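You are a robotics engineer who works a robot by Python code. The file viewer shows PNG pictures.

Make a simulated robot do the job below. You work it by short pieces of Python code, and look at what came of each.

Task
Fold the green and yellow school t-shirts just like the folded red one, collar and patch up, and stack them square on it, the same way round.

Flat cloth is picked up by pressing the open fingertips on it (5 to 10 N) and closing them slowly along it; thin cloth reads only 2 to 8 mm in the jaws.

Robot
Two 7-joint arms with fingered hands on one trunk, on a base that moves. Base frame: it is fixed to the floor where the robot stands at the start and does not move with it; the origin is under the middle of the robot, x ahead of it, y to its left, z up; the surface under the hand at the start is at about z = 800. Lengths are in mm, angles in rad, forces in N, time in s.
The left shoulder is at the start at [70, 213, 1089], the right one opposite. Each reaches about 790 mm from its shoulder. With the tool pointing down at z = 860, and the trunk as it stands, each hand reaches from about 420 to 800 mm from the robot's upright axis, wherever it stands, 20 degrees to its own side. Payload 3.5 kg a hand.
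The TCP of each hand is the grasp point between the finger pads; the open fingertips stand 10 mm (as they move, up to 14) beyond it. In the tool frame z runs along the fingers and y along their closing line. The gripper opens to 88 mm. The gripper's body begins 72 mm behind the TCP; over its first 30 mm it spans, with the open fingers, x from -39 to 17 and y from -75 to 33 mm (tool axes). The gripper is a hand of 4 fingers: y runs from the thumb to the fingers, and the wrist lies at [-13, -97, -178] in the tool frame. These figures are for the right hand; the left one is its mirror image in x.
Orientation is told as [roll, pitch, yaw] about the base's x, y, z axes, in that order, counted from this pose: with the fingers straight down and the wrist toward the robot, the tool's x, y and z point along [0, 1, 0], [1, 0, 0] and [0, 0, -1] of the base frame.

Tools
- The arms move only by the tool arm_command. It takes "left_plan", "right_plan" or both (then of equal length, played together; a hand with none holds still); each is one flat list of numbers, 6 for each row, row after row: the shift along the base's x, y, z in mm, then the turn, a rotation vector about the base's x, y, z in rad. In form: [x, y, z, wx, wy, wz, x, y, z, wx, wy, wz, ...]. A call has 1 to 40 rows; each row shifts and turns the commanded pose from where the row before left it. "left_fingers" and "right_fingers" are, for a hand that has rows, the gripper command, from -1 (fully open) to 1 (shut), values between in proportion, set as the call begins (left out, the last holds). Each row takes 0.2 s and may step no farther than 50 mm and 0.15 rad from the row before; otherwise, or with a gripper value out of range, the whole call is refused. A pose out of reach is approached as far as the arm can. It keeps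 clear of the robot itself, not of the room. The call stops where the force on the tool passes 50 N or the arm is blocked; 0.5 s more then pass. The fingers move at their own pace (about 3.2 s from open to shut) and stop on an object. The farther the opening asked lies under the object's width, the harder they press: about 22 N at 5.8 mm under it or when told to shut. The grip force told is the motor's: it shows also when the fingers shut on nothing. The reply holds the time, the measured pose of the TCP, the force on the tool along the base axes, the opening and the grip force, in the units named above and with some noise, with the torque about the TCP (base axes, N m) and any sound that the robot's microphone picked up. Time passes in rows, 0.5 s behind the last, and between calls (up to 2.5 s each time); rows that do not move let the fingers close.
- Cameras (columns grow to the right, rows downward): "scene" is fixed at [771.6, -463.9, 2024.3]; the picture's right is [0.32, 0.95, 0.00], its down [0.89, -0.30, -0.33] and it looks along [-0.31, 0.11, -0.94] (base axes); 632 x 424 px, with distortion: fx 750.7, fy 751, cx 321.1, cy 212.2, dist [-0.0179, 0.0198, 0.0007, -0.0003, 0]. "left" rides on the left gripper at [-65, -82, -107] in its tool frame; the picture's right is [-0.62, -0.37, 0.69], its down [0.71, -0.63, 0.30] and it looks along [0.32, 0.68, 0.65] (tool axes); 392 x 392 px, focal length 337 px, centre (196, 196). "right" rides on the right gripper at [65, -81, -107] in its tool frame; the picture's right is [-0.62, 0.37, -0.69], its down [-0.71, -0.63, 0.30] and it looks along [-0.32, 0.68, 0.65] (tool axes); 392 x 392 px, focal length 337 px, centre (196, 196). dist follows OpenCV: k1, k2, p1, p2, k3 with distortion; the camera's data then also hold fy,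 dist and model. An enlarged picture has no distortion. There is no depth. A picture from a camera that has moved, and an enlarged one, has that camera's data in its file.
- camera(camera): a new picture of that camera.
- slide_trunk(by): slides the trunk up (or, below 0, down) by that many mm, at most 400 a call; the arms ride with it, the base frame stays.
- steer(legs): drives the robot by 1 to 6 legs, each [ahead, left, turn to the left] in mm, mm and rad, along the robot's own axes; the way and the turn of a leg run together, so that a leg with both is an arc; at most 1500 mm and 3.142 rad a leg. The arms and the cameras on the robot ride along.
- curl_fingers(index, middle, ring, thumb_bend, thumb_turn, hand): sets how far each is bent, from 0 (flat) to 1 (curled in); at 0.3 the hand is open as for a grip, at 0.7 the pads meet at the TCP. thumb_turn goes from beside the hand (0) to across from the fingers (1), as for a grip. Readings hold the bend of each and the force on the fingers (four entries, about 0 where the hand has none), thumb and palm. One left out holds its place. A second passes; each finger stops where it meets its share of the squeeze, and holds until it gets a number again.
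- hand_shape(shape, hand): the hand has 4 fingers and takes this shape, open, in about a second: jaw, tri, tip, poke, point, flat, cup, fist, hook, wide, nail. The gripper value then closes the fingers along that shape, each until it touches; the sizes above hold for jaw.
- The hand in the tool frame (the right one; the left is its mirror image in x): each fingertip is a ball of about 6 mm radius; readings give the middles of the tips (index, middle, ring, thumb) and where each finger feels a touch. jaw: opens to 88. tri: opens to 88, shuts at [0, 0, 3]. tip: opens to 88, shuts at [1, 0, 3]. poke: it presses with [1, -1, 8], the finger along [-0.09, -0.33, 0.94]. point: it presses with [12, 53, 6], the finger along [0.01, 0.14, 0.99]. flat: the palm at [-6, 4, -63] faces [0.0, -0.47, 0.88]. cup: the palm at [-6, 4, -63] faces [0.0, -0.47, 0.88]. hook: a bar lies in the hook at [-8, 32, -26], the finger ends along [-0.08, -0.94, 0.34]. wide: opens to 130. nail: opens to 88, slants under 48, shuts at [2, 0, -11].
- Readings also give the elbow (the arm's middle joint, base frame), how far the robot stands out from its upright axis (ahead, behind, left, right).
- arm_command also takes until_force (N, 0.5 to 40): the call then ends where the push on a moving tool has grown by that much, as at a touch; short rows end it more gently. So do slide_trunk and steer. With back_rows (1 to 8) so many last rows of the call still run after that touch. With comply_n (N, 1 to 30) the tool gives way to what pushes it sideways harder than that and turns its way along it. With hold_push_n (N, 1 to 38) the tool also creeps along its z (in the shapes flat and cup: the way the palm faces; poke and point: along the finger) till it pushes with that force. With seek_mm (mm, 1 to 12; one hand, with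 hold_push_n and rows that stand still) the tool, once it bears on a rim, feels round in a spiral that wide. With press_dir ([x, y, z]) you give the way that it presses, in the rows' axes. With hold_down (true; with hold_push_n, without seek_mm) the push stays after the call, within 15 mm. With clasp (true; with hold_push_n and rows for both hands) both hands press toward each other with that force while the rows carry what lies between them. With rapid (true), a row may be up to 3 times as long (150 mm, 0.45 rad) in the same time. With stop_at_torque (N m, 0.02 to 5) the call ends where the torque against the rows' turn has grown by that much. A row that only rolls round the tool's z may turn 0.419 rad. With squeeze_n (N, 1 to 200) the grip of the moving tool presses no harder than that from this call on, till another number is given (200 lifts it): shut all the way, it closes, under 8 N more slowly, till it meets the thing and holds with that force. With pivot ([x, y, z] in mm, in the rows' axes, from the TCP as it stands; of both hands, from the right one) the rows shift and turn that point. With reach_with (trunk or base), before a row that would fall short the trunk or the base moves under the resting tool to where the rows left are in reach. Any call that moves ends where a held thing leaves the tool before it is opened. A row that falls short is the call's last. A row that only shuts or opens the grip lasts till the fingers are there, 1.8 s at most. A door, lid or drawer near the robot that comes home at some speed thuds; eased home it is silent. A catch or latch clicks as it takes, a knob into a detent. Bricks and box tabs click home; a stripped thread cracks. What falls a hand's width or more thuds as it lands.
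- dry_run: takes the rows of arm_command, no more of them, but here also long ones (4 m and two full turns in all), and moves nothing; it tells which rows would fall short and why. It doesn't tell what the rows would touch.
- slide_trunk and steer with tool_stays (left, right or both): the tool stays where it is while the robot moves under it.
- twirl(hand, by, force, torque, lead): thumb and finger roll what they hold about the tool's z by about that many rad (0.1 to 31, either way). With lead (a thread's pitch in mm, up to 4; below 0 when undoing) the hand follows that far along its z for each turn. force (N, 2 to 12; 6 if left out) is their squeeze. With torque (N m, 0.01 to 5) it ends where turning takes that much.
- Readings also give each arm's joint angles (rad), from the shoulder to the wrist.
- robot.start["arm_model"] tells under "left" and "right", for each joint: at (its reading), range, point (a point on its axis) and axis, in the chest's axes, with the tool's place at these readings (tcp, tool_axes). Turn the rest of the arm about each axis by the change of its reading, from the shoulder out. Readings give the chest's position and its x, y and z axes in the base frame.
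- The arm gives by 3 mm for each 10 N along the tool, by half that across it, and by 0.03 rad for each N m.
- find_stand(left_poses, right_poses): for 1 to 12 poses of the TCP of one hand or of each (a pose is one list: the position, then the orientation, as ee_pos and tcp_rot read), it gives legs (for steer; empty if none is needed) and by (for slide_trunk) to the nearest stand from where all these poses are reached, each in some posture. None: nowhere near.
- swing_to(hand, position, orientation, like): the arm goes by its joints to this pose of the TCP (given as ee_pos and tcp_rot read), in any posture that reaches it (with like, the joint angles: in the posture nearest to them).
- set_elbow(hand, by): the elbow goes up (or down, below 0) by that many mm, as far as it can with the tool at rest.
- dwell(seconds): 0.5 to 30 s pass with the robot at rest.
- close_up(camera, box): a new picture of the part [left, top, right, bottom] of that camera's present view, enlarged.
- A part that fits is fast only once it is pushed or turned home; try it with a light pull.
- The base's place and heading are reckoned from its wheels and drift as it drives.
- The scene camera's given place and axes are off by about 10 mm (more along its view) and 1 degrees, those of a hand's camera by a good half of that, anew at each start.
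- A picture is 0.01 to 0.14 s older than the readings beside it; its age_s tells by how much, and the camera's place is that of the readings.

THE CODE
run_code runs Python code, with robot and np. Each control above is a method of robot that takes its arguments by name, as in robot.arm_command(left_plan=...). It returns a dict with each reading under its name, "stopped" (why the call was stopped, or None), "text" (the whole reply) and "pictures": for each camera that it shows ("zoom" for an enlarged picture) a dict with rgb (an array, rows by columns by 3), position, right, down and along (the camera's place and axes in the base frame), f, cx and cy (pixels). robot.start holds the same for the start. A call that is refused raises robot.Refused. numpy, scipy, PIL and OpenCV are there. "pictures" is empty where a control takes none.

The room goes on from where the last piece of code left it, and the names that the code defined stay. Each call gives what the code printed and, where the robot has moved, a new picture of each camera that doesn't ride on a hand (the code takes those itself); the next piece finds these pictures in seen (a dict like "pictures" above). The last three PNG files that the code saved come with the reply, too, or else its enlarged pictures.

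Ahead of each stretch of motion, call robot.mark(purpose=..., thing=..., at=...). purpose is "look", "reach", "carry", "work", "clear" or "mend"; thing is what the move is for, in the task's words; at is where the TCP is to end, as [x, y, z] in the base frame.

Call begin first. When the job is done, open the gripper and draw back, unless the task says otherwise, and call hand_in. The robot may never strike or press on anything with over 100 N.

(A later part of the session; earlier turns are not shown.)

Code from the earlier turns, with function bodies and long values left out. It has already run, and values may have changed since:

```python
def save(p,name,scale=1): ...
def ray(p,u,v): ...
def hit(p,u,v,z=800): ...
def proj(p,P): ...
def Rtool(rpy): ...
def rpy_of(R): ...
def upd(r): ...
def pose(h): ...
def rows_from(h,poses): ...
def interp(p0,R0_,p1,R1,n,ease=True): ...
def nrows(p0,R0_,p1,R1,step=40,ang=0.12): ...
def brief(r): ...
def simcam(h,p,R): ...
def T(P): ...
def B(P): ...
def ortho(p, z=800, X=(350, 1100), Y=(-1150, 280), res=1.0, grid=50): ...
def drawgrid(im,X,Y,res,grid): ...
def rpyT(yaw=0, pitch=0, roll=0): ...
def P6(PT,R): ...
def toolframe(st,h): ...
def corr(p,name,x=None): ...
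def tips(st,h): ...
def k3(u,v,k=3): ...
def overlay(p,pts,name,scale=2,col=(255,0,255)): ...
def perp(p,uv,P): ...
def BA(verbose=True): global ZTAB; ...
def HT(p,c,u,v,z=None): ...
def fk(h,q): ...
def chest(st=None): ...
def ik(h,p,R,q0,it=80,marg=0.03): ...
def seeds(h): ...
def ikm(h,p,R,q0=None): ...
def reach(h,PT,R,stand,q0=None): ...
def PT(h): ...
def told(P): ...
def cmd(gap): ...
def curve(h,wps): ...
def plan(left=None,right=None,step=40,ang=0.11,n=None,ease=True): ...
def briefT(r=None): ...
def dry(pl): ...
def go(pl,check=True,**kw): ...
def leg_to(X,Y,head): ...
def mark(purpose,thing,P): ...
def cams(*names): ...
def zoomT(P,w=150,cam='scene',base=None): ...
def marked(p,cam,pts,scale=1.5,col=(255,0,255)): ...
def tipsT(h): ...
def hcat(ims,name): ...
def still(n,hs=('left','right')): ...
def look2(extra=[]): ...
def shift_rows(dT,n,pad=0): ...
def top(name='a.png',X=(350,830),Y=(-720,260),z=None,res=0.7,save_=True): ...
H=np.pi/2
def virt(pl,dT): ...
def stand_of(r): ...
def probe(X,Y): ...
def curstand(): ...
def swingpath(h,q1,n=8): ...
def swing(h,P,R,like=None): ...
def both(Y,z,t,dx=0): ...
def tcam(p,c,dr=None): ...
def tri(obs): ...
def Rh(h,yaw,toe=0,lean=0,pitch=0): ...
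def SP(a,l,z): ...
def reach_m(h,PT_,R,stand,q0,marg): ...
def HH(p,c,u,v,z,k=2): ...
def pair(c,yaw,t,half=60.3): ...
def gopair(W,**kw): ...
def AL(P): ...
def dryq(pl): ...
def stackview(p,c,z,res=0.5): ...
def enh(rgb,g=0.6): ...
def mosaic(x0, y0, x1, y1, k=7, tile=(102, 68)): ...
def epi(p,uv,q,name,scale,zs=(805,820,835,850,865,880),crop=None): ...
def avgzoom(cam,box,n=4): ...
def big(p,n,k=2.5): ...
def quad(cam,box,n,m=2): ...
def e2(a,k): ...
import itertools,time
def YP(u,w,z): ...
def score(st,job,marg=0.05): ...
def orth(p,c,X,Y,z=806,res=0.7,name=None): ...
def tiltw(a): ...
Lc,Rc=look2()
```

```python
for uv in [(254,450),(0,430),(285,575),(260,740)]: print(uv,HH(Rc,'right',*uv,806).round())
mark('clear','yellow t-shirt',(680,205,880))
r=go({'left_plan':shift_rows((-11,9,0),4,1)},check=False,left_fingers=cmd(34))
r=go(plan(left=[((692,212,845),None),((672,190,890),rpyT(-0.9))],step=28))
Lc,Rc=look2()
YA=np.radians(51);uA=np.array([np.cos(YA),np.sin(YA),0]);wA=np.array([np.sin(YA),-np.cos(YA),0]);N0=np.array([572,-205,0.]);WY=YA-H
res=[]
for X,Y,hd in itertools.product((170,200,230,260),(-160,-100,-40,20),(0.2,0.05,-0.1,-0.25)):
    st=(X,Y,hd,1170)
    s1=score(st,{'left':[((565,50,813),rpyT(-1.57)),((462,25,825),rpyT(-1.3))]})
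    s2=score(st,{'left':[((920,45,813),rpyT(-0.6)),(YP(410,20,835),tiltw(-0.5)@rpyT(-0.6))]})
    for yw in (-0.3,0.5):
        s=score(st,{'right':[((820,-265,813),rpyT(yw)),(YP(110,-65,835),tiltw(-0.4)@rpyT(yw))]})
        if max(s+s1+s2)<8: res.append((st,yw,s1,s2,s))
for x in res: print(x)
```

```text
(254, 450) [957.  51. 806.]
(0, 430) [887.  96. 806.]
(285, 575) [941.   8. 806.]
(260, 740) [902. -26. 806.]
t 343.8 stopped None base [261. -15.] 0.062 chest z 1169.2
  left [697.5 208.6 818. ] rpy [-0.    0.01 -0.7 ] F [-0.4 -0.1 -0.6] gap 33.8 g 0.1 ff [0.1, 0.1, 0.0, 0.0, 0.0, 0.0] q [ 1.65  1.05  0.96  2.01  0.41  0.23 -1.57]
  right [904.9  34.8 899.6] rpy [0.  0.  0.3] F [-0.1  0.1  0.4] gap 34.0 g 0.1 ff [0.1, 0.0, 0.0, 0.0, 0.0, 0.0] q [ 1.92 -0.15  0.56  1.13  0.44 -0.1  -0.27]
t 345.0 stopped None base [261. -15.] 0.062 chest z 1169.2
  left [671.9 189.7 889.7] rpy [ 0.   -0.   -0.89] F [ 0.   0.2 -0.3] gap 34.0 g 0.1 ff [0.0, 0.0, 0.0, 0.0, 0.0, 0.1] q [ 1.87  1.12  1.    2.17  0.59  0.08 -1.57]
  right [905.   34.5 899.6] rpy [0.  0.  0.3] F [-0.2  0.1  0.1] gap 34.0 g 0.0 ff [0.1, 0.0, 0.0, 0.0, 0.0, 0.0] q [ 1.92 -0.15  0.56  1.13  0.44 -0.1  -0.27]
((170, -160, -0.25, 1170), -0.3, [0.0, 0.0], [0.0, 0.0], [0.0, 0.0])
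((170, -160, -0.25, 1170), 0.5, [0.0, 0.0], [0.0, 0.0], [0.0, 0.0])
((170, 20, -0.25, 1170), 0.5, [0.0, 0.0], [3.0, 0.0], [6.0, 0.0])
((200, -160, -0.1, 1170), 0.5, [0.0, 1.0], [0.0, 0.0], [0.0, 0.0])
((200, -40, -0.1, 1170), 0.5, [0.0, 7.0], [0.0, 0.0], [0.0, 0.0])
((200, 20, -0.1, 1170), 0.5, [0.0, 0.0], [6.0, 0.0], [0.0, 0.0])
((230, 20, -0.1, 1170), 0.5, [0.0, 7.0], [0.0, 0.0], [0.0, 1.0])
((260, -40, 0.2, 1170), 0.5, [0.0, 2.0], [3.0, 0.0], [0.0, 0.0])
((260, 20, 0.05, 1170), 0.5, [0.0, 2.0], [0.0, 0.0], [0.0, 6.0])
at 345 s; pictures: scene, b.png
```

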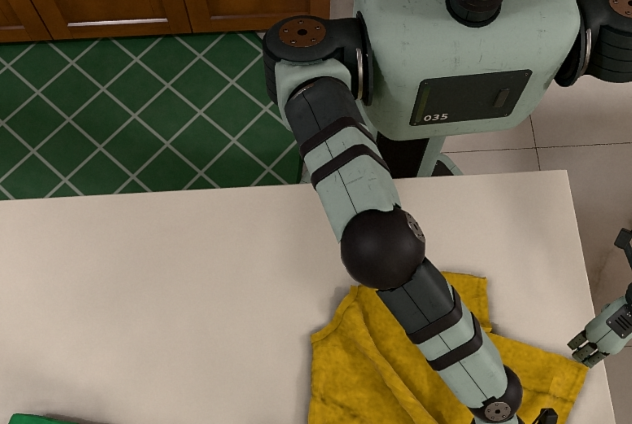

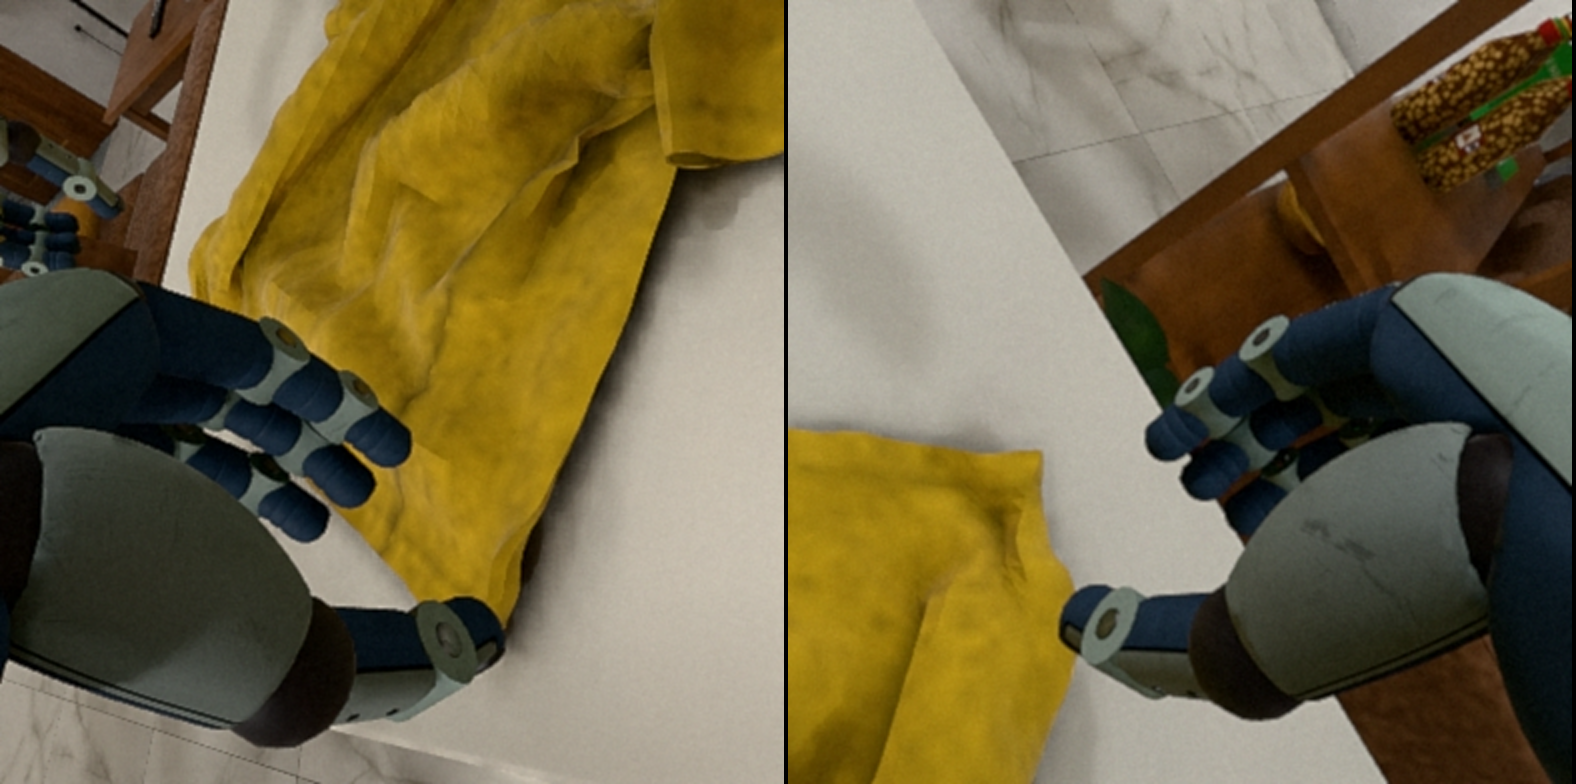

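```python
pl=plan(left=[((572,52,880),rpyT(-1.5)),((568,50,815),rpyT(-1.5)),((465,25,830),rpyT(-1.3))],right=[((815,-255,900),rpyT(0.5)),((820,-265,815),rpyT(0.5)),((825,-268,830),rpyT(0.5))],step=45)
print(dryq(pl))
pl=plan(right=[((820,-265,815),rpyT(0.5)),(YP(110,85,930),tiltw(-0.2)@rpyT(0.5)),(YP(110,-65,835),tiltw(-0.4)@rpyT(0.5))],left=[((940,45,815),rpyT(-0.6)),(YP(420,85,880),tiltw(-0.2)@rpyT(-0.6)),(YP(420,20,835),tiltw(-0.5)@rpyT(-0.6))],step=45)
print(dryq(pl))
```

```text
(False, 'left hand would fall short: row 15 (row 15: joint 4 at its end (1 is at the shoulder); short by 19.0 mm and 0.017 rad; the last pose is in reach with ')
(False, 'right hand would fall short: row 17, 18, 19, 20 (row 17: joint 4 at its end (1 is at the shoulder); short by 20.0 mm and 0.017 rad; another posture of')
at 345 s; pictures: scene
```

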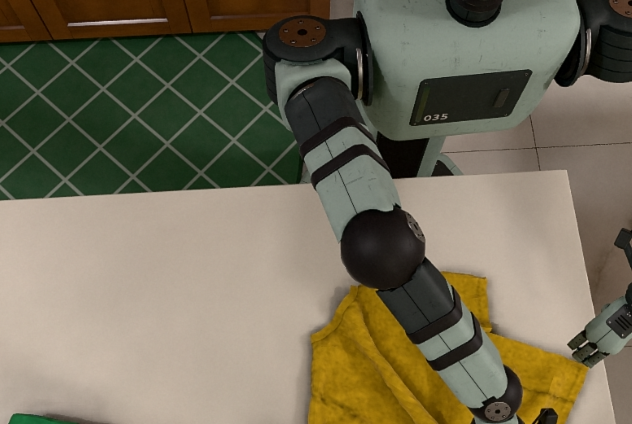

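```python
mark('reach','yellow t-shirt',(825,-230,900))
r=upd(robot.steer(legs=[leg_to(185,-130,-0.16)]));briefT(r)
pl=plan(left=[((575,45,885),rpyT(-1.45))],right=[((812,-250,895),rpyT(0.4))],step=40)
r=go(pl)
Lc,Rc=look2()
S=top()
```

```text
t 346.9 stopped None base [ 187. -128.] -0.16 chest z 1170.6
  left [628.4 -19.9 891.8] rpy [ 0.   -0.01 -1.11] F [0.3 0.2 0. ] gap 34.0 g 0.0 ff [0.0, 0.1, 0.1, 0.1, 0.0, 0.0] q [ 1.89  1.11  1.    2.23  0.61  0.13 -1.53]
  right [ 821.9 -222.6  901.2] rpy [0.   0.   0.08] F [-0.3  0.1  0.3] gap 34.0 g 0.1 ff [0.0, 0.0, 0.1, 0.0, 0.0, 0.0] q [ 1.97 -0.1   0.58  1.25  0.43 -0.04 -0.26]
t 348.8 stopped None base [ 187. -128.] -0.158 chest z 1170.4
  left [574.6  45.9 883.7] rpy [-0.   -0.   -1.45] F [ 0.1  0.2 -0.4] gap 34.0 g 0.0 ff [0.1, 0.0, 0.0, 0.0, 0.0, 0.0] q [ 1.98  1.39  0.92  2.27  0.75 -0.16 -2.  ]
  right [ 811.6 -249.3  894.1] rpy [ 0.01 -0.    0.4 ] F [-0.2  0.1  0.6] gap 34.0 g 0.1 ff [0.1, 0.0, 0.0, 0.0, 0.1, 0.1] q [ 1.98  0.04  0.48  1.32  0.13 -0.1  -0.58]
at 349 s; pictures: scene, b.png, a.png
```

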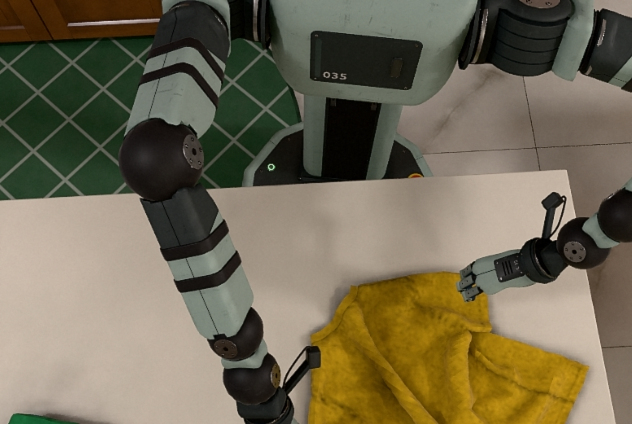

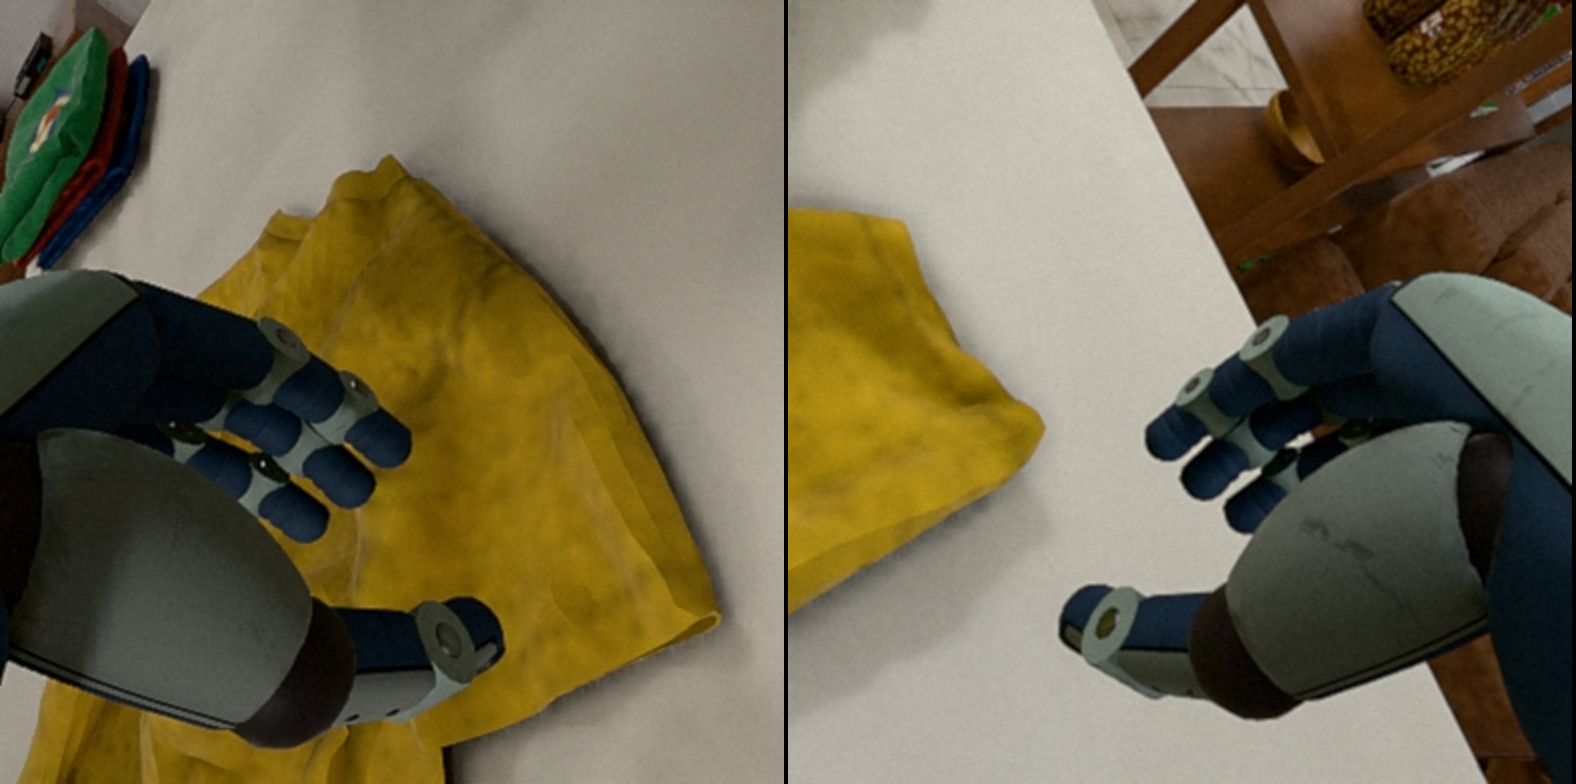

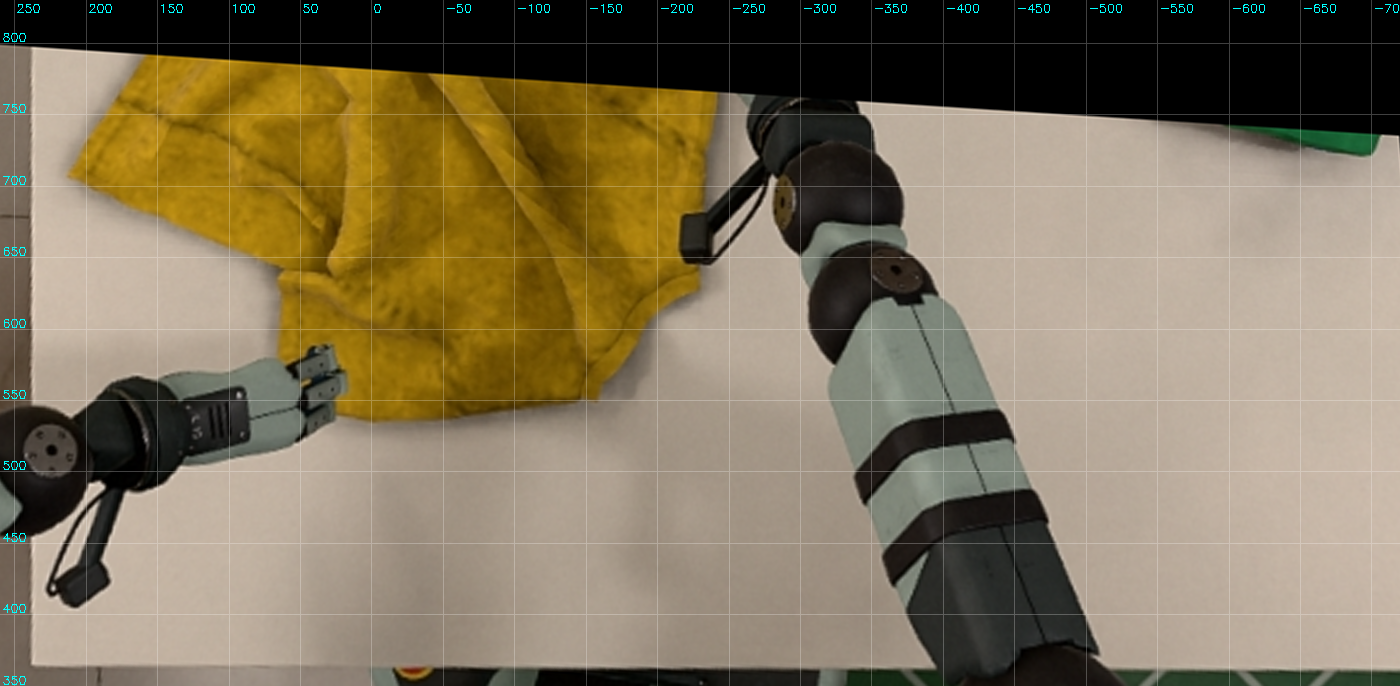

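```python
print('L',[ (uv,HH(Lc,'left',*uv,807).round().tolist()) for uv in [(720,622),(560,695),(443,745),(620,390),(392,155),(278,210)]])
print('R',[ (uv,HH(Rc,'right',*uv,807).round().tolist()) for uv in [(257,427),(220,478),(170,345),(117,220),(0,208),(0,612)]])
sc=corr(S,'scene')
print('S',[T(hit(sc,*uv,807)).round().tolist() for uv in [(352,286),(311,334),(493,332),(588,366)]])
a=orth(Rc,'right',(700,950),(-330,-80),z=807,res=0.35)
b=orth(Lc,'left',(480,730),(-250,110),z=807,res=0.35)
hcat([a,b],'a.png')
```

```text
L [((720, 622), [548.0, 74.0, 807.0]), ((560, 695), [597.0, 70.0, 807.0]), ((443, 745), [642.0, 66.0, 807.0]), ((620, 390), [536.0, 6.0, 807.0]), ((392, 155), [561.0, -179.0, 807.0]), ((278, 210), [638.0, -235.0, 807.0])]
R [((257, 427), [863.0, -220.0, 807.0]), ((220, 478), [840.0, -230.0, 807.0]), ((170, 345), [845.0, -182.0, 807.0]), ((117, 220), [849.0, -136.0, 807.0]), ((0, 208), [814.0, -128.0, 807.0]), ((0, 612), [766.0, -234.0, 807.0])]
S [[551.0, -155.0, 807.0], [627.0, -228.0, 807.0], [642.0, 67.0, 807.0], [707.0, 212.0, 807.0]]
at 349 s; pictures: a.png
```

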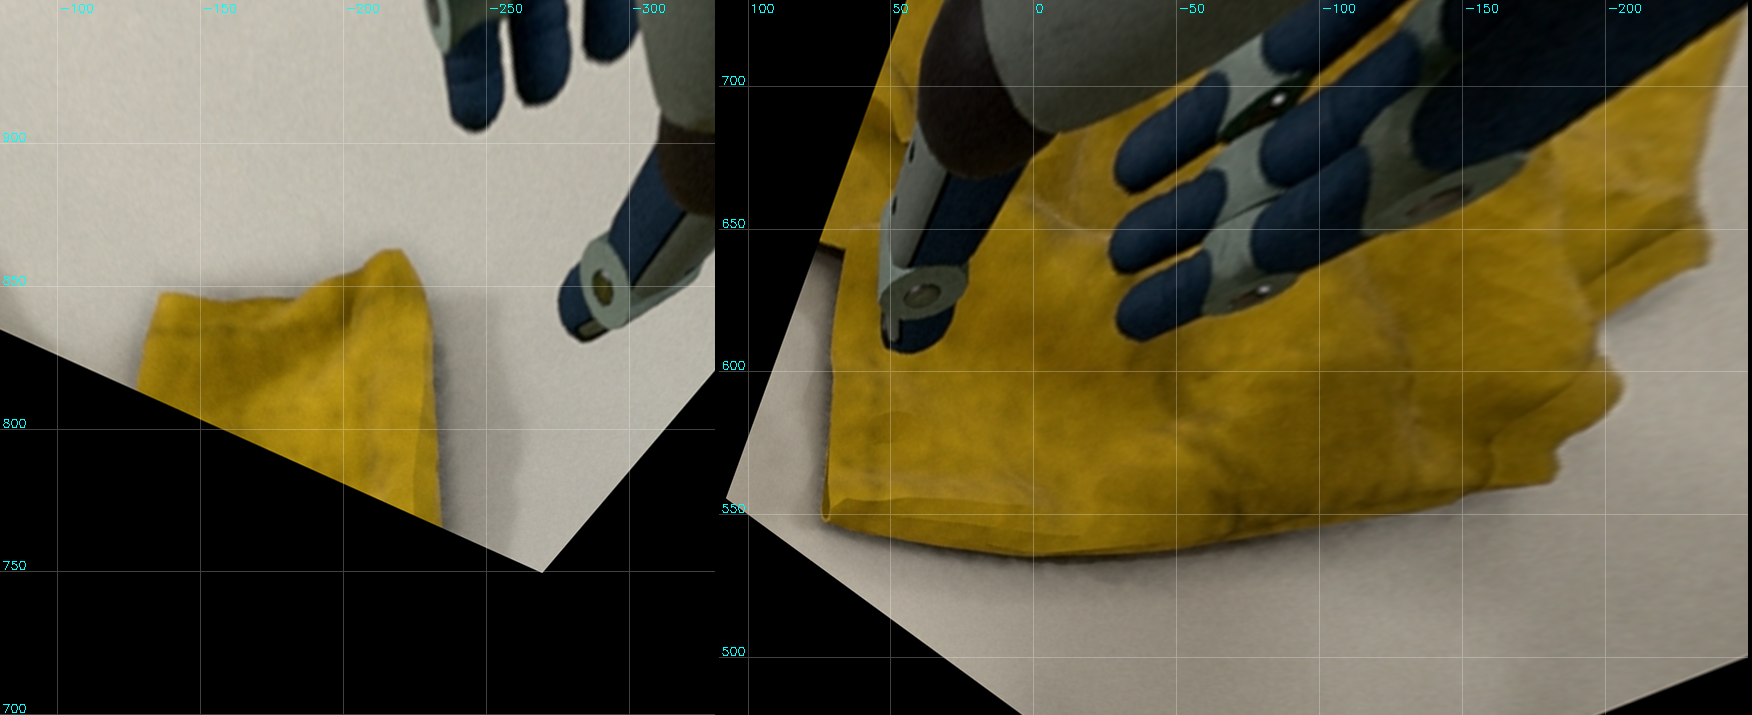

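```python
pl=plan(left=[((568,55,850),rpyT(-1.57)),((567,56,819),rpyT(-1.57))],right=[((824,-217,855),rpyT(1.3)),((824,-216,819),rpyT(1.4))],step=25,ang=0.13)
pl2=plan(left=[((567,56,819),rpyT(-1.57)),((475,12,828),rpyT(-1.15))],right=[((824,-216,819),rpyT(1.4)),((825,-243,828),rpyT(1.3))])
print(dryq(pl2))
mark('reach','yellow t-shirt',(824,-205,812))
r=go(pl,left_fingers=cmd(32),right_fingers=cmd(32))
r=go(still(6),check=False,hold_push_n=7)
r=go({'left_plan':shift_rows((0,-11,0),5,4),'right_plan':shift_rows((2,11,0),5,4)},check=False,hold_push_n=7,left_fingers=1,right_fingers=1)
Lc,Rc=look2()
```

```text
(False, 'left hand would fall short: row 15 (row 15: joint 4 at its end (1 is at the shoulder); short by 6.0 mm and 0.017 rad; the last pose is in reach with t')
right hand would fall short: row 8, 9, 10 (row 8: the arm is stretched; short by 10.0 mm and 0.105 rad; no clear posture reaches the last pose from here; it does with the base 100.0 mm ahead and 0.0 to the left; it does with the tool turned by [-0.227, -0.471, 0.0] rad about the base axes; with reach_with the robot looks for a place from which the rows are in reach)
left fingertips at the last pose, as now bent (base frame): [[551.0, -121.0, 815.0], [565.0, -124.0, 815.0], [578.0, -129.0, 818.0], [569.0, -77.0, 815.0]]
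right fingertips at the last pose, as now bent (base frame): [[742.0, -408.0, 816.0], [755.0, -414.0, 816.0], [768.0, -420.0, 819.0], [727.0, -453.0, 816.0]]
Traceback (most recent call last):
  File "code137", line 5, in <module>
    r=go(pl,left_fingers=cmd(32),right_fingers=cmd(32))
  File "code13", line 40, in go
    if check and not dry(pl): raise RuntimeError('not in reach')
                              ^^^^^^^^^^^^^^^^^^^^^^^^^^^^^^^^^^
RuntimeError: not in reach
at 349 s; pictures: scene
```

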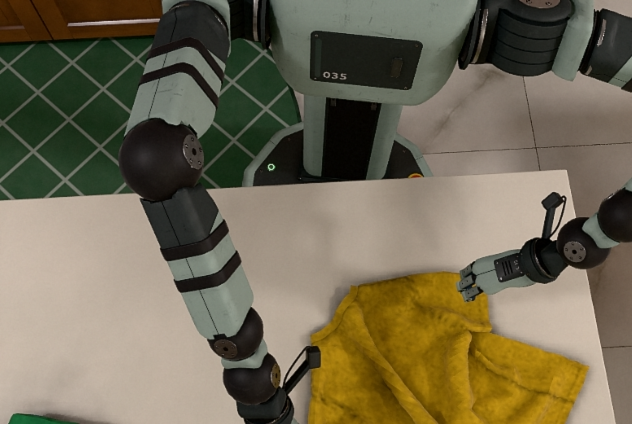

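```python
for yw in (0.0,0.3,0.6,0.8,1.0,1.2):
    print(yw,dryq(plan(right=[((826,-214,812),rpyT(yw)),((830,-248,826),rpyT(yw-0.1))])))
    for ye in (yw-0.9,yw-0.5,yw):
        print('    ',round(ye,1),dryq(plan(right=[((826,-214,812),rpyT(yw)),(YP(110,85,930),tiltw(-0.2)@rpyT((yw+ye)/2)),(YP(112,-60,835),tiltw(-0.35)@rpyT(ye))]))[1][:90])
for yw,pt in ((-1.15,0),(-1.3,0),(-1.3,0.2),(-1.5,0)):
    print(yw,pt,dryq(plan(left=[((567,56,819),rpyT(-1.57)),((468,14,824),rpyT(yw,pt))])))
for P in [(935,48,812)]:
    for yw in (-0.3,-0.6): print(dryq(plan(left=[(P,rpyT(yw))])))
```

```text
0.0 (True, 'every row is in reach')
     -0.9 right hand would fall short: row 12, 13, 14, 15, 16 (row 12: joint 2, 5 at its end (1 is a
     -0.5 right hand would fall short: row 14, 15, 16 (row 14: joint 6 at its end (1 is at the shoul
     0.0 every row is in reach
0.3 (True, 'every row is in reach')
     -0.6 right hand would fall short: row 12, 13, 14 (row 12: joint 6 at its end (1 is at the shoul
     -0.2 every row is in reach
     0.3 every row is in reach
0.6 (True, 'every row is in reach')
     -0.3 right hand would fall short: row 12, 13, 14 (row 12: the arm would meet the robot's body; 
     0.1 right hand would fall short: row 13, 14 (row 13: joint 2, 5 at its end (1 is at the should
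     0.6 every row is in reach
0.8 (True, 'every row is in reach')
     -0.1 right hand would fall short: row 15, 16 (row 15: joint 2, 5 at its end (1 is at the should
     0.3 every row is in reach
     0.8 every row is in reach
1.0 (True, 'every row is in reach')
     0.1 right hand would fall short: row 17, 18 (row 17: joint 2, 5 at its end (1 is at the should
     0.5 every row is in reach
     1.0 every row is in reach
1.2 (False, 'right hand would fall short: row 8 (row 8: the arm is stretched; short by 2.0 mm and 0.087 rad; the last pose is in reach with the trunk moved by -50.')
     0.3 right hand would fall short: row 8, 9, 20 (row 8: the arm is stretched; short by 6.0 mm an
     0.7 right hand would fall short: row 8, 9 (row 8: the arm is stretched; short by 3.0 mm and 0.
     1.2 right hand would fall short: row 8, 9 (row 8: the arm is stretched; short by 3.0 mm and 0.
-1.15 0 (False, 'left hand would fall short: row 7 (row 7: joint 4 at its end (1 is at the shoulder); short by 9.0 mm and 0.017 rad; the last pose is in reach with the')
-1.3 0 (True, 'every row is in reach')
-1.3 0.2 (False, 'left hand would fall short: row 6 (row 6: joint 4 at its end (1 is at the shoulder); short by 5.0 mm and 0.017 rad; the last pose is in reach with the')
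-1.5 0 (True, 'every row is in reach')
(True, 'every row is in reach')
(False, 'left hand would fall short: row 11 (row 11: the arm is stretched; short by 15.0 mm and 0.035 rad; the last pose is in reach with the trunk moved by -5')
at 349 s; pictures: scene
```

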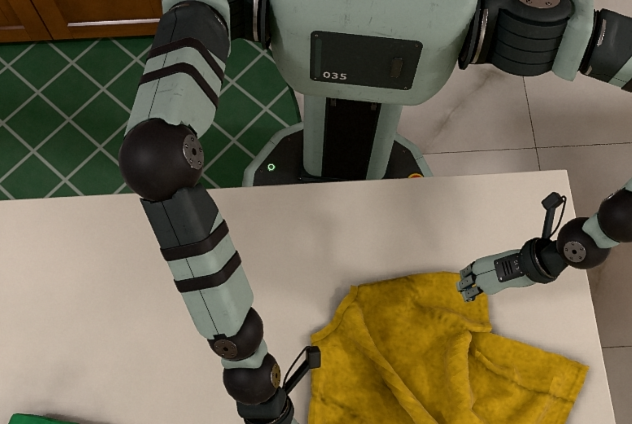

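```python
pl=plan(left=[((568,55,850),rpyT(-1.57)),((567,56,819),rpyT(-1.57))],right=[((822,-219,855),rpyT(0.95)),((822,-218,819),rpyT(1.0))],step=25,ang=0.13)
mark('reach','yellow t-shirt',(827,-209,812))
r=go(pl,left_fingers=cmd(32),right_fingers=cmd(32))
r=go(still(6),check=False,hold_push_n=7)
r=go({'left_plan':shift_rows((0,-11,0),5,4),'right_plan':shift_rows((5,9,0),5,4)},check=False,hold_push_n=7,left_fingers=1,right_fingers=1)
mark('work','yellow t-shirt',(478,12,832))
r=go(plan(left=[((555,44,832),None),((478,12,832),rpyT(-1.35))],right=[((827,-214,830),None),((824,-243,832),rpyT(0.9))],step=22))
Lc,Rc=look2()
S=top()
```

```text
t 351.4 stopped None base [ 187. -128.] -0.158 chest z 1170.4
  left [567.   56.  818.8] rpy [ 0.   -0.   -1.57] F [-0.2  0.2 -0.3] gap 32.2 g 0.1 ff [0.0, 0.0, 0.0, 0.0, 0.0, 0.0] q [ 1.81  1.31  0.81  2.14  0.58 -0.17 -2.25]
  right [ 822.5 -218.2  818.4] rpy [0.01 0.01 1.  ] F [-0.1 -0.   0.6] gap 33.1 g 0.0 ff [0.0, 0.0, 0.0, 0.1, 0.1, 0.0] q [ 1.58 -0.06  0.39  0.68 -0.24 -0.59 -0.99]
t 353.1 stopped None base [ 187. -128.] -0.158 chest z 1170.5
  left [567.   54.4 810.4] rpy [ 0.   -0.01 -1.57] F [-0.6  0.2  8. ] gap 31.3 g 0.1 ff [0.0, 0.0, 0.1, 0.1, 0.0, 0.1] q [ 1.78  1.29  0.8   2.12  0.54 -0.17 -2.27]
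  right [ 822.9 -217.6  811.4] rpy [ 0.   -0.    1.01] F [ 0.2 -0.2  7.6] gap 30.8 g 0.0 ff [0.0, 0.0, 0.1, 0.0, 0.0, 0.0] q [ 1.54 -0.07  0.4   0.63 -0.25 -0.6  -1.  ]
t 354.2 stopped None base [ 187. -128.] -0.158 chest z 1170.5
  left [566.9  47.  811.3] rpy [ 0.   -0.01 -1.57] F [ 0.3 -2.   9.2] gap 3.9 g 0.0 ff [0.1, 0.0, 0.1, 0.1, 0.0, 0.1] q [ 1.78  1.27  0.8   2.12  0.52 -0.16 -2.25]
  right [ 826.3 -214.   811.5] rpy [ 0.01 -0.    1.01] F [1.1 1.9 8.6] gap 7.1 g 0.0 ff [0.1, 0.0, 0.1, 0.0, 0.1, 0.0] q [ 1.51 -0.08  0.41  0.56 -0.24 -0.64 -1.  ]
t 357.2 stopped None base [ 187. -128.] -0.158 chest z 1169.6
  left [478.6  14.1 827.8] rpy [ 0.    0.01 -1.35] F [-0.3  0.  -0.4] gap 0.0 g 21.4 ff [0.0, 0.0, 0.1, 0.0, 0.0, 0.0] q [ 1.75  1.4   0.73  2.53  0.48  0.31 -2.04]
  right [ 823.2 -242.5  827.7] rpy [-0.01  0.    0.9 ] F [-0.5  0.3  0.3] gap 0.0 g 21.8 ff [0.0, 0.0, 0.0, 0.0, 0.1, 0.0] q [ 1.64  0.06  0.59  0.86  0.   -0.49 -1.17]
at 357 s; pictures: scene, b.png, a.png
```

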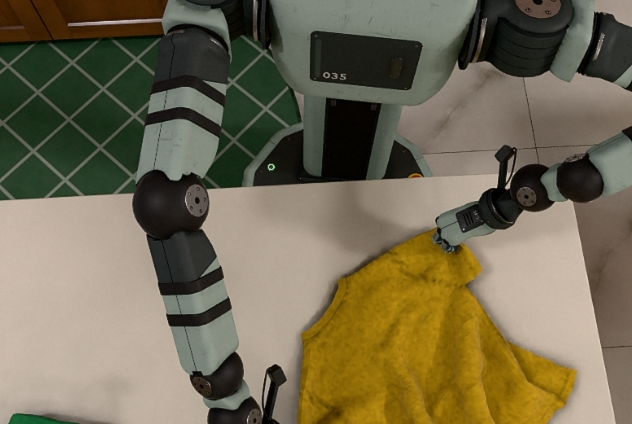

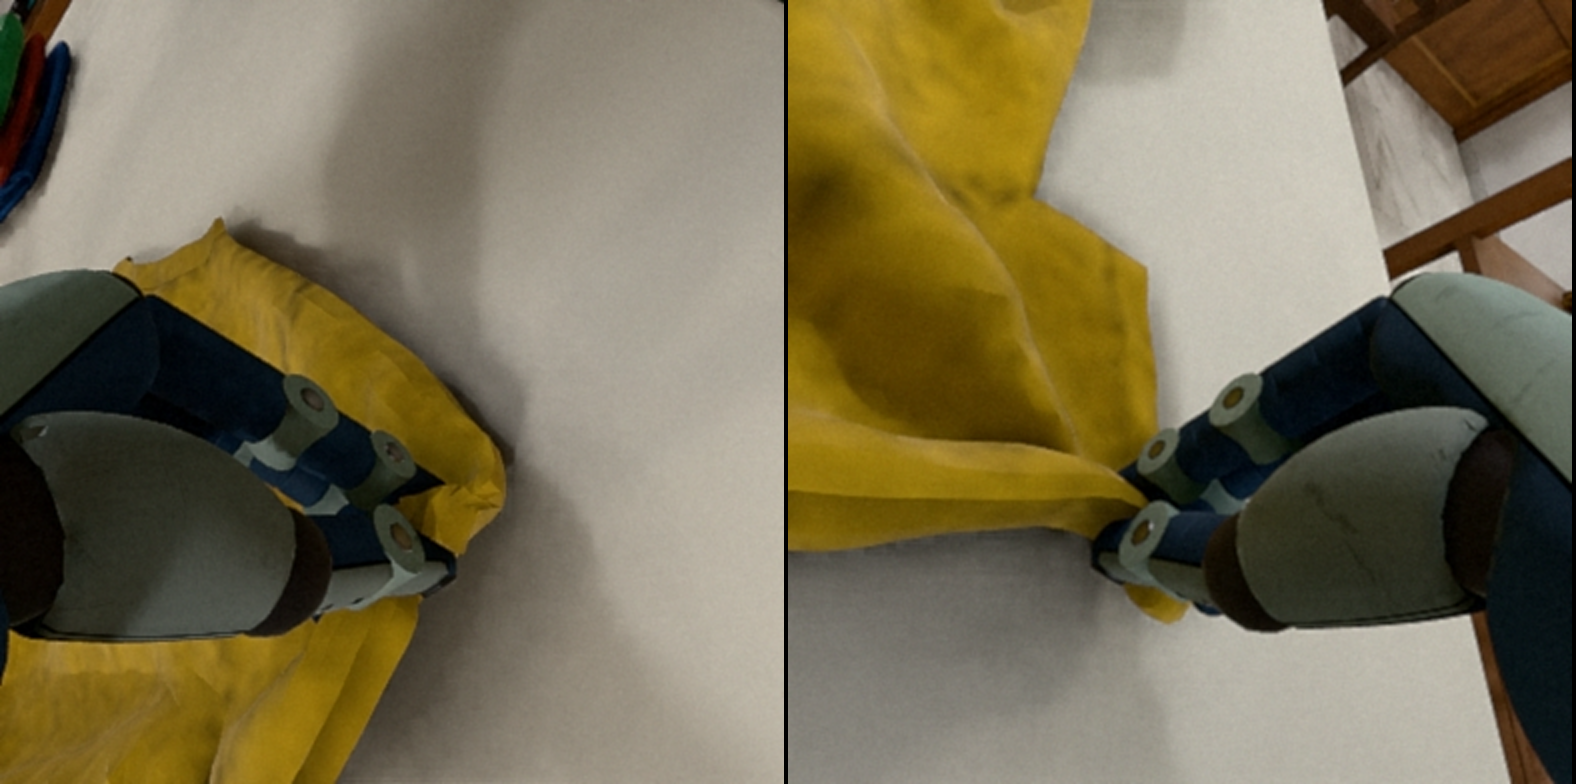

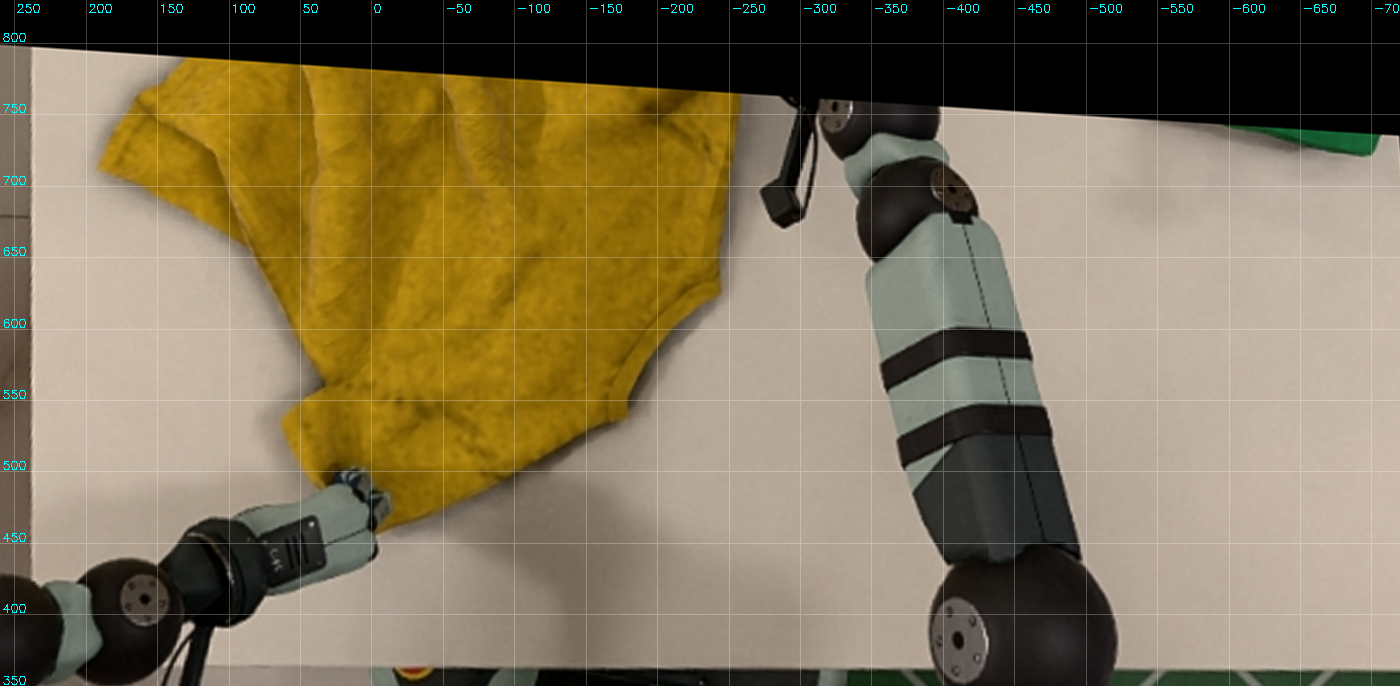

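```python
for L,Rr in [((474,-40,826),(828,-310,826)),((480,-45,826),(832,-316,826)),((488,-45,826),(835,-322,826))]:
    print(np.hypot(L[0]-Rr[0],L[1]-Rr[1]),dryq(plan(left=[(L,rpyT(-1.45))],right=[(Rr,rpyT(0.8))],step=15)))
```

```text
445.21455501813955 (True, 'every row is in reach')
444.2352980122133 (True, 'every row is in reach')
444.00225224653985 (True, 'every row is in reach')
at 357 s; pictures: scene
```

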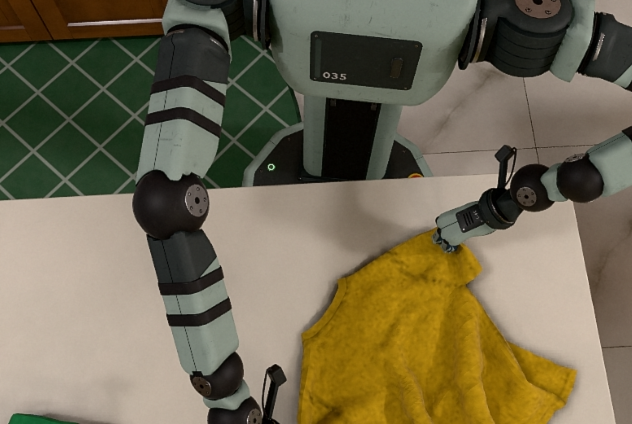

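```python
mark('work','yellow t-shirt',(826,-305,824))
r=go(plan(left=[((472,-40,824),rpyT(-1.42))],right=[((826,-305,824),rpyT(0.85))],step=14))
Lc,Rc=look2()
S=top()
```

```text
t 359.2 stopped None base [ 187. -128.] -0.158 chest z 1169.6
  left [471.3 -39.8 824.2] rpy [-0.01 -0.   -1.42] F [ 0.2  0.1 -0.1] gap 0.0 g 21.8 ff [0.0, 0.0, 0.0, 0.1, 0.0, 0.1] q [ 1.65  1.1   0.76  2.52  0.33  0.45 -1.93]
  right [ 826.  -305.2  824.4] rpy [-0.01  0.    0.85] F [-0.3  0.8  0.6] gap 0.0 g 22.0 ff [0.0, 0.1, 0.1, 0.0, 0.1, 0.0] q [ 1.63  0.16  0.56  0.84 -0.05 -0.52 -1.19]
at 359 s; pictures: scene, b.png, a.png
```

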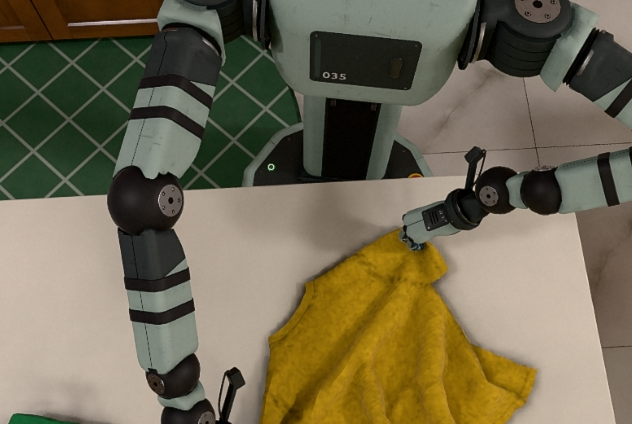

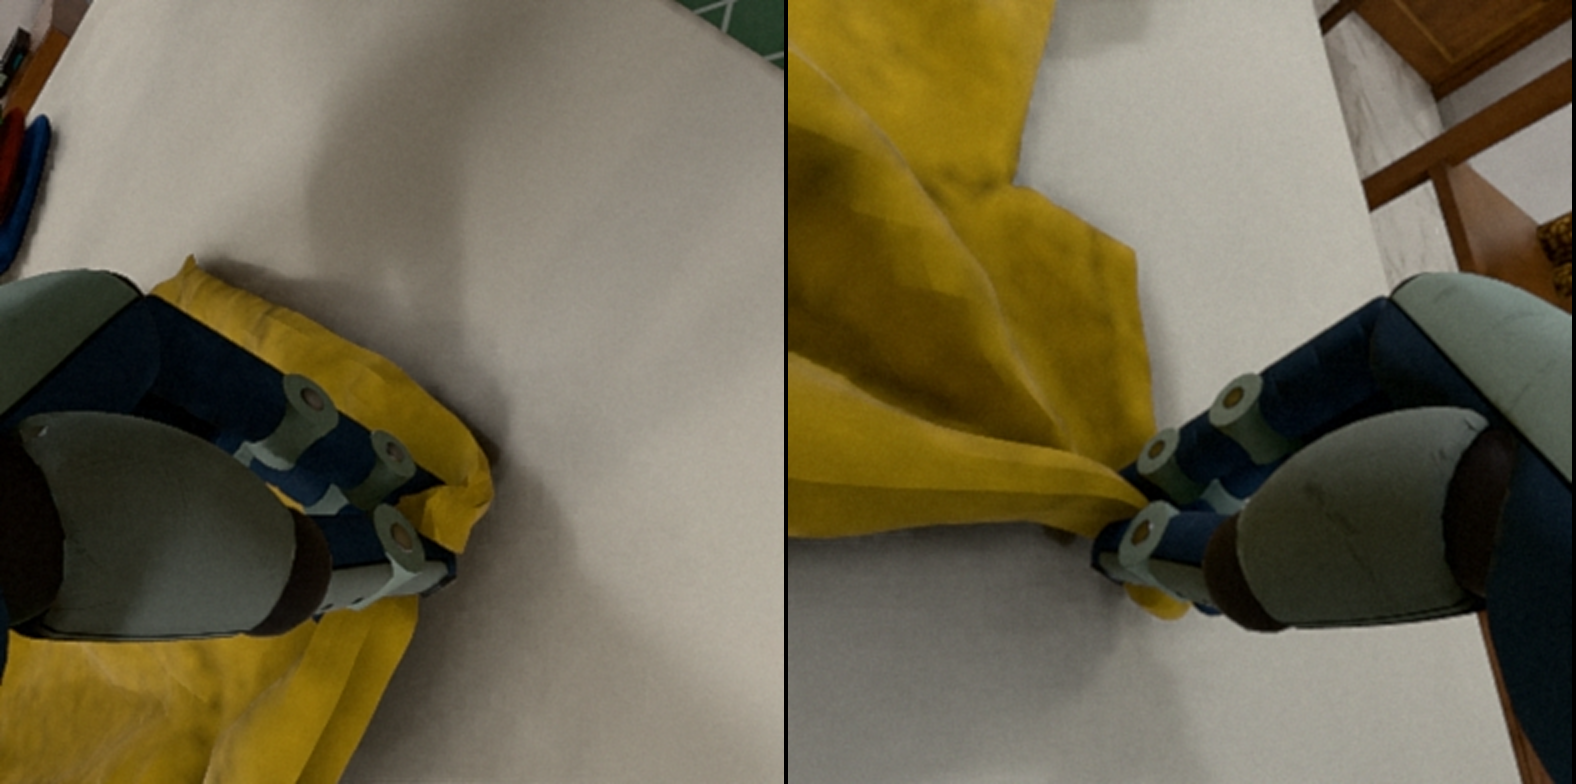

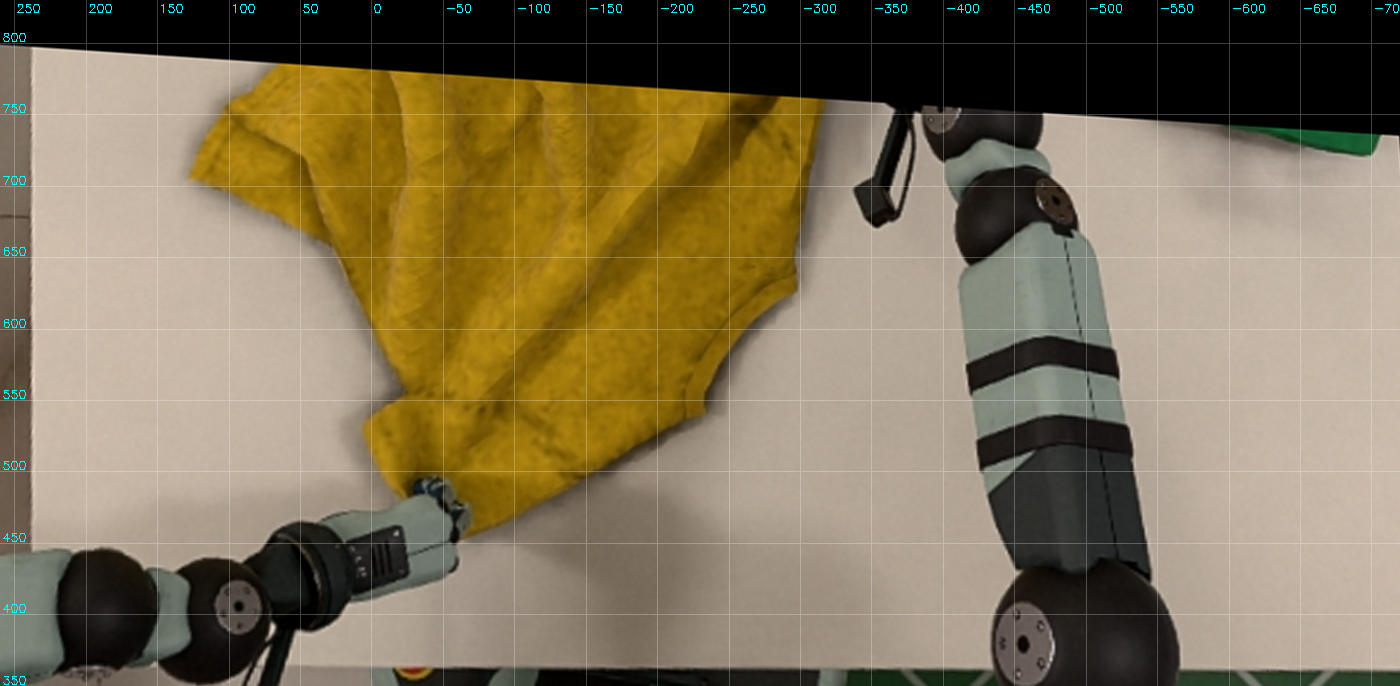

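```python
mark('work','yellow t-shirt',(474,-42,817))
r=go(plan(left=[((474,-42,817),None)],right=[((822,-301,818),None)],step=10))
mark('reach','yellow t-shirt',(706,112,850))
r=go({'left_plan':shift_rows((-2,12,0),4,1)},check=False,left_fingers=cmd(32))
r=go(plan(left=[((476,-26,850),None),((560,20,885),rpyT(-1.25)),((698,112,862),rpyT(-0.95))],step=40))
Lc,Rc=look2()
S=top()
```

```text
t 360.2 stopped None base [ 187. -128.] -0.158 chest z 1169.9
  left [474.5 -42.6 816.9] rpy [-0.01 -0.   -1.42] F [0.1 0.  0.1] gap 0.0 g 21.9 ff [0.0, 0.0, 0.0, 0.1, 0.0, 0.0] q [ 1.63  1.08  0.76  2.5   0.31  0.45 -1.95]
  right [ 822.5 -301.2  818.1] rpy [-0.01  0.    0.85] F [-0.3  0.1  0.8] gap 0.0 g 22.2 ff [0.1, 0.0, 0.1, 0.0, 0.1, 0.0] q [ 1.63  0.16  0.56  0.87 -0.05 -0.5  -1.19]
t 361.5 stopped None base [ 187. -128.] -0.158 chest z 1169.9
  left [471.6 -30.  817.3] rpy [-0.   -0.   -1.42] F [-0.5 -0.1 -0.3] gap 31.7 g 0.1 ff [0.0, 0.0, 0.0, 0.1, 0.0, 0.0] q [ 1.64  1.15  0.74  2.51  0.32  0.42 -2.  ]
  right [ 821.6 -301.3  818.1] rpy [-0.01  0.    0.85] F [-0.   0.1  0.6] gap 0.0 g 21.5 ff [0.0, 0.0, 0.0, 0.0, 0.0, 0.0] q [ 1.63  0.16  0.56  0.87 -0.05 -0.5  -1.19]
left hand would fall short: row 2 (row 2: joint 4 at its end (1 is at the shoulder); short by 12.0 mm and 0.017 rad; another posture of the arm reaches the last pose; with reach_with the robot looks for a place from which the rows are in reach)
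left fingertips at the last pose, as now bent (base frame): [[707.0, -104.0, 858.0], [720.0, -99.0, 859.0], [733.0, -94.0, 861.0], [696.0, -60.0, 860.0]]
Traceback (most recent call last):
  File "code142", line 5, in <module>
    r=go(plan(left=[((476,-26,850),None),((560,20,885),rpyT(-1.25)),((698,112,862),rpyT(-0.95))],step=40))
  File "code13", line 40, in go
    if check and not dry(pl): raise RuntimeError('not in reach')
                              ^^^^^^^^^^^^^^^^^^^^^^^^^^^^^^^^^^
RuntimeError: not in reach
at 362 s; pictures: scene
```

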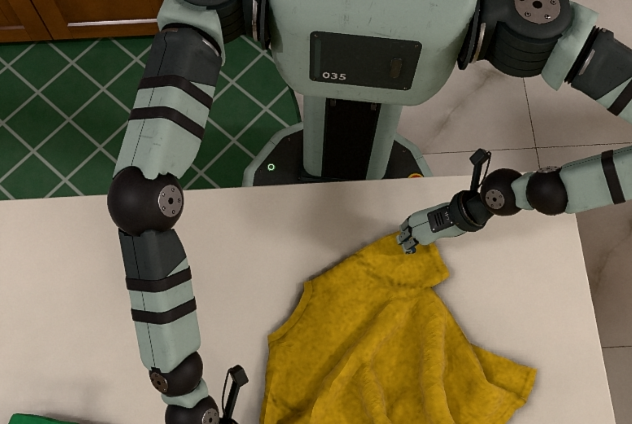

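```python
pl=plan(left=[((484,-20,848),rpyT(-1.5)),((560,30,885),rpyT(-1.35)),((698,112,862),rpyT(-0.95))],step=40)
r=go(pl)
Lc,Rc=look2()
S=top()
```

```text
t 364.5 stopped None base [ 187. -128.] -0.158 chest z 1172.2
  left [698.5 111.3 861.9] rpy [ 0.    0.   -0.96] F [0. 0. 0.] gap 32.0 g 0.1 ff [0.0, 0.0, 0.0, 0.0, 0.1, 0.0] q [ 1.92  1.3   0.88  1.88  0.57 -0.12 -1.8 ]
  right [ 821.8 -301.2  817.9] rpy [-0.01  0.    0.85] F [-0.2  0.   0.6] gap 0.0 g 21.8 ff [0.0, 0.0, 0.0, 0.0, 0.1, 0.0] q [ 1.62  0.16  0.56  0.86 -0.06 -0.5  -1.19]
at 365 s; pictures: scene, b.png, a.png
```

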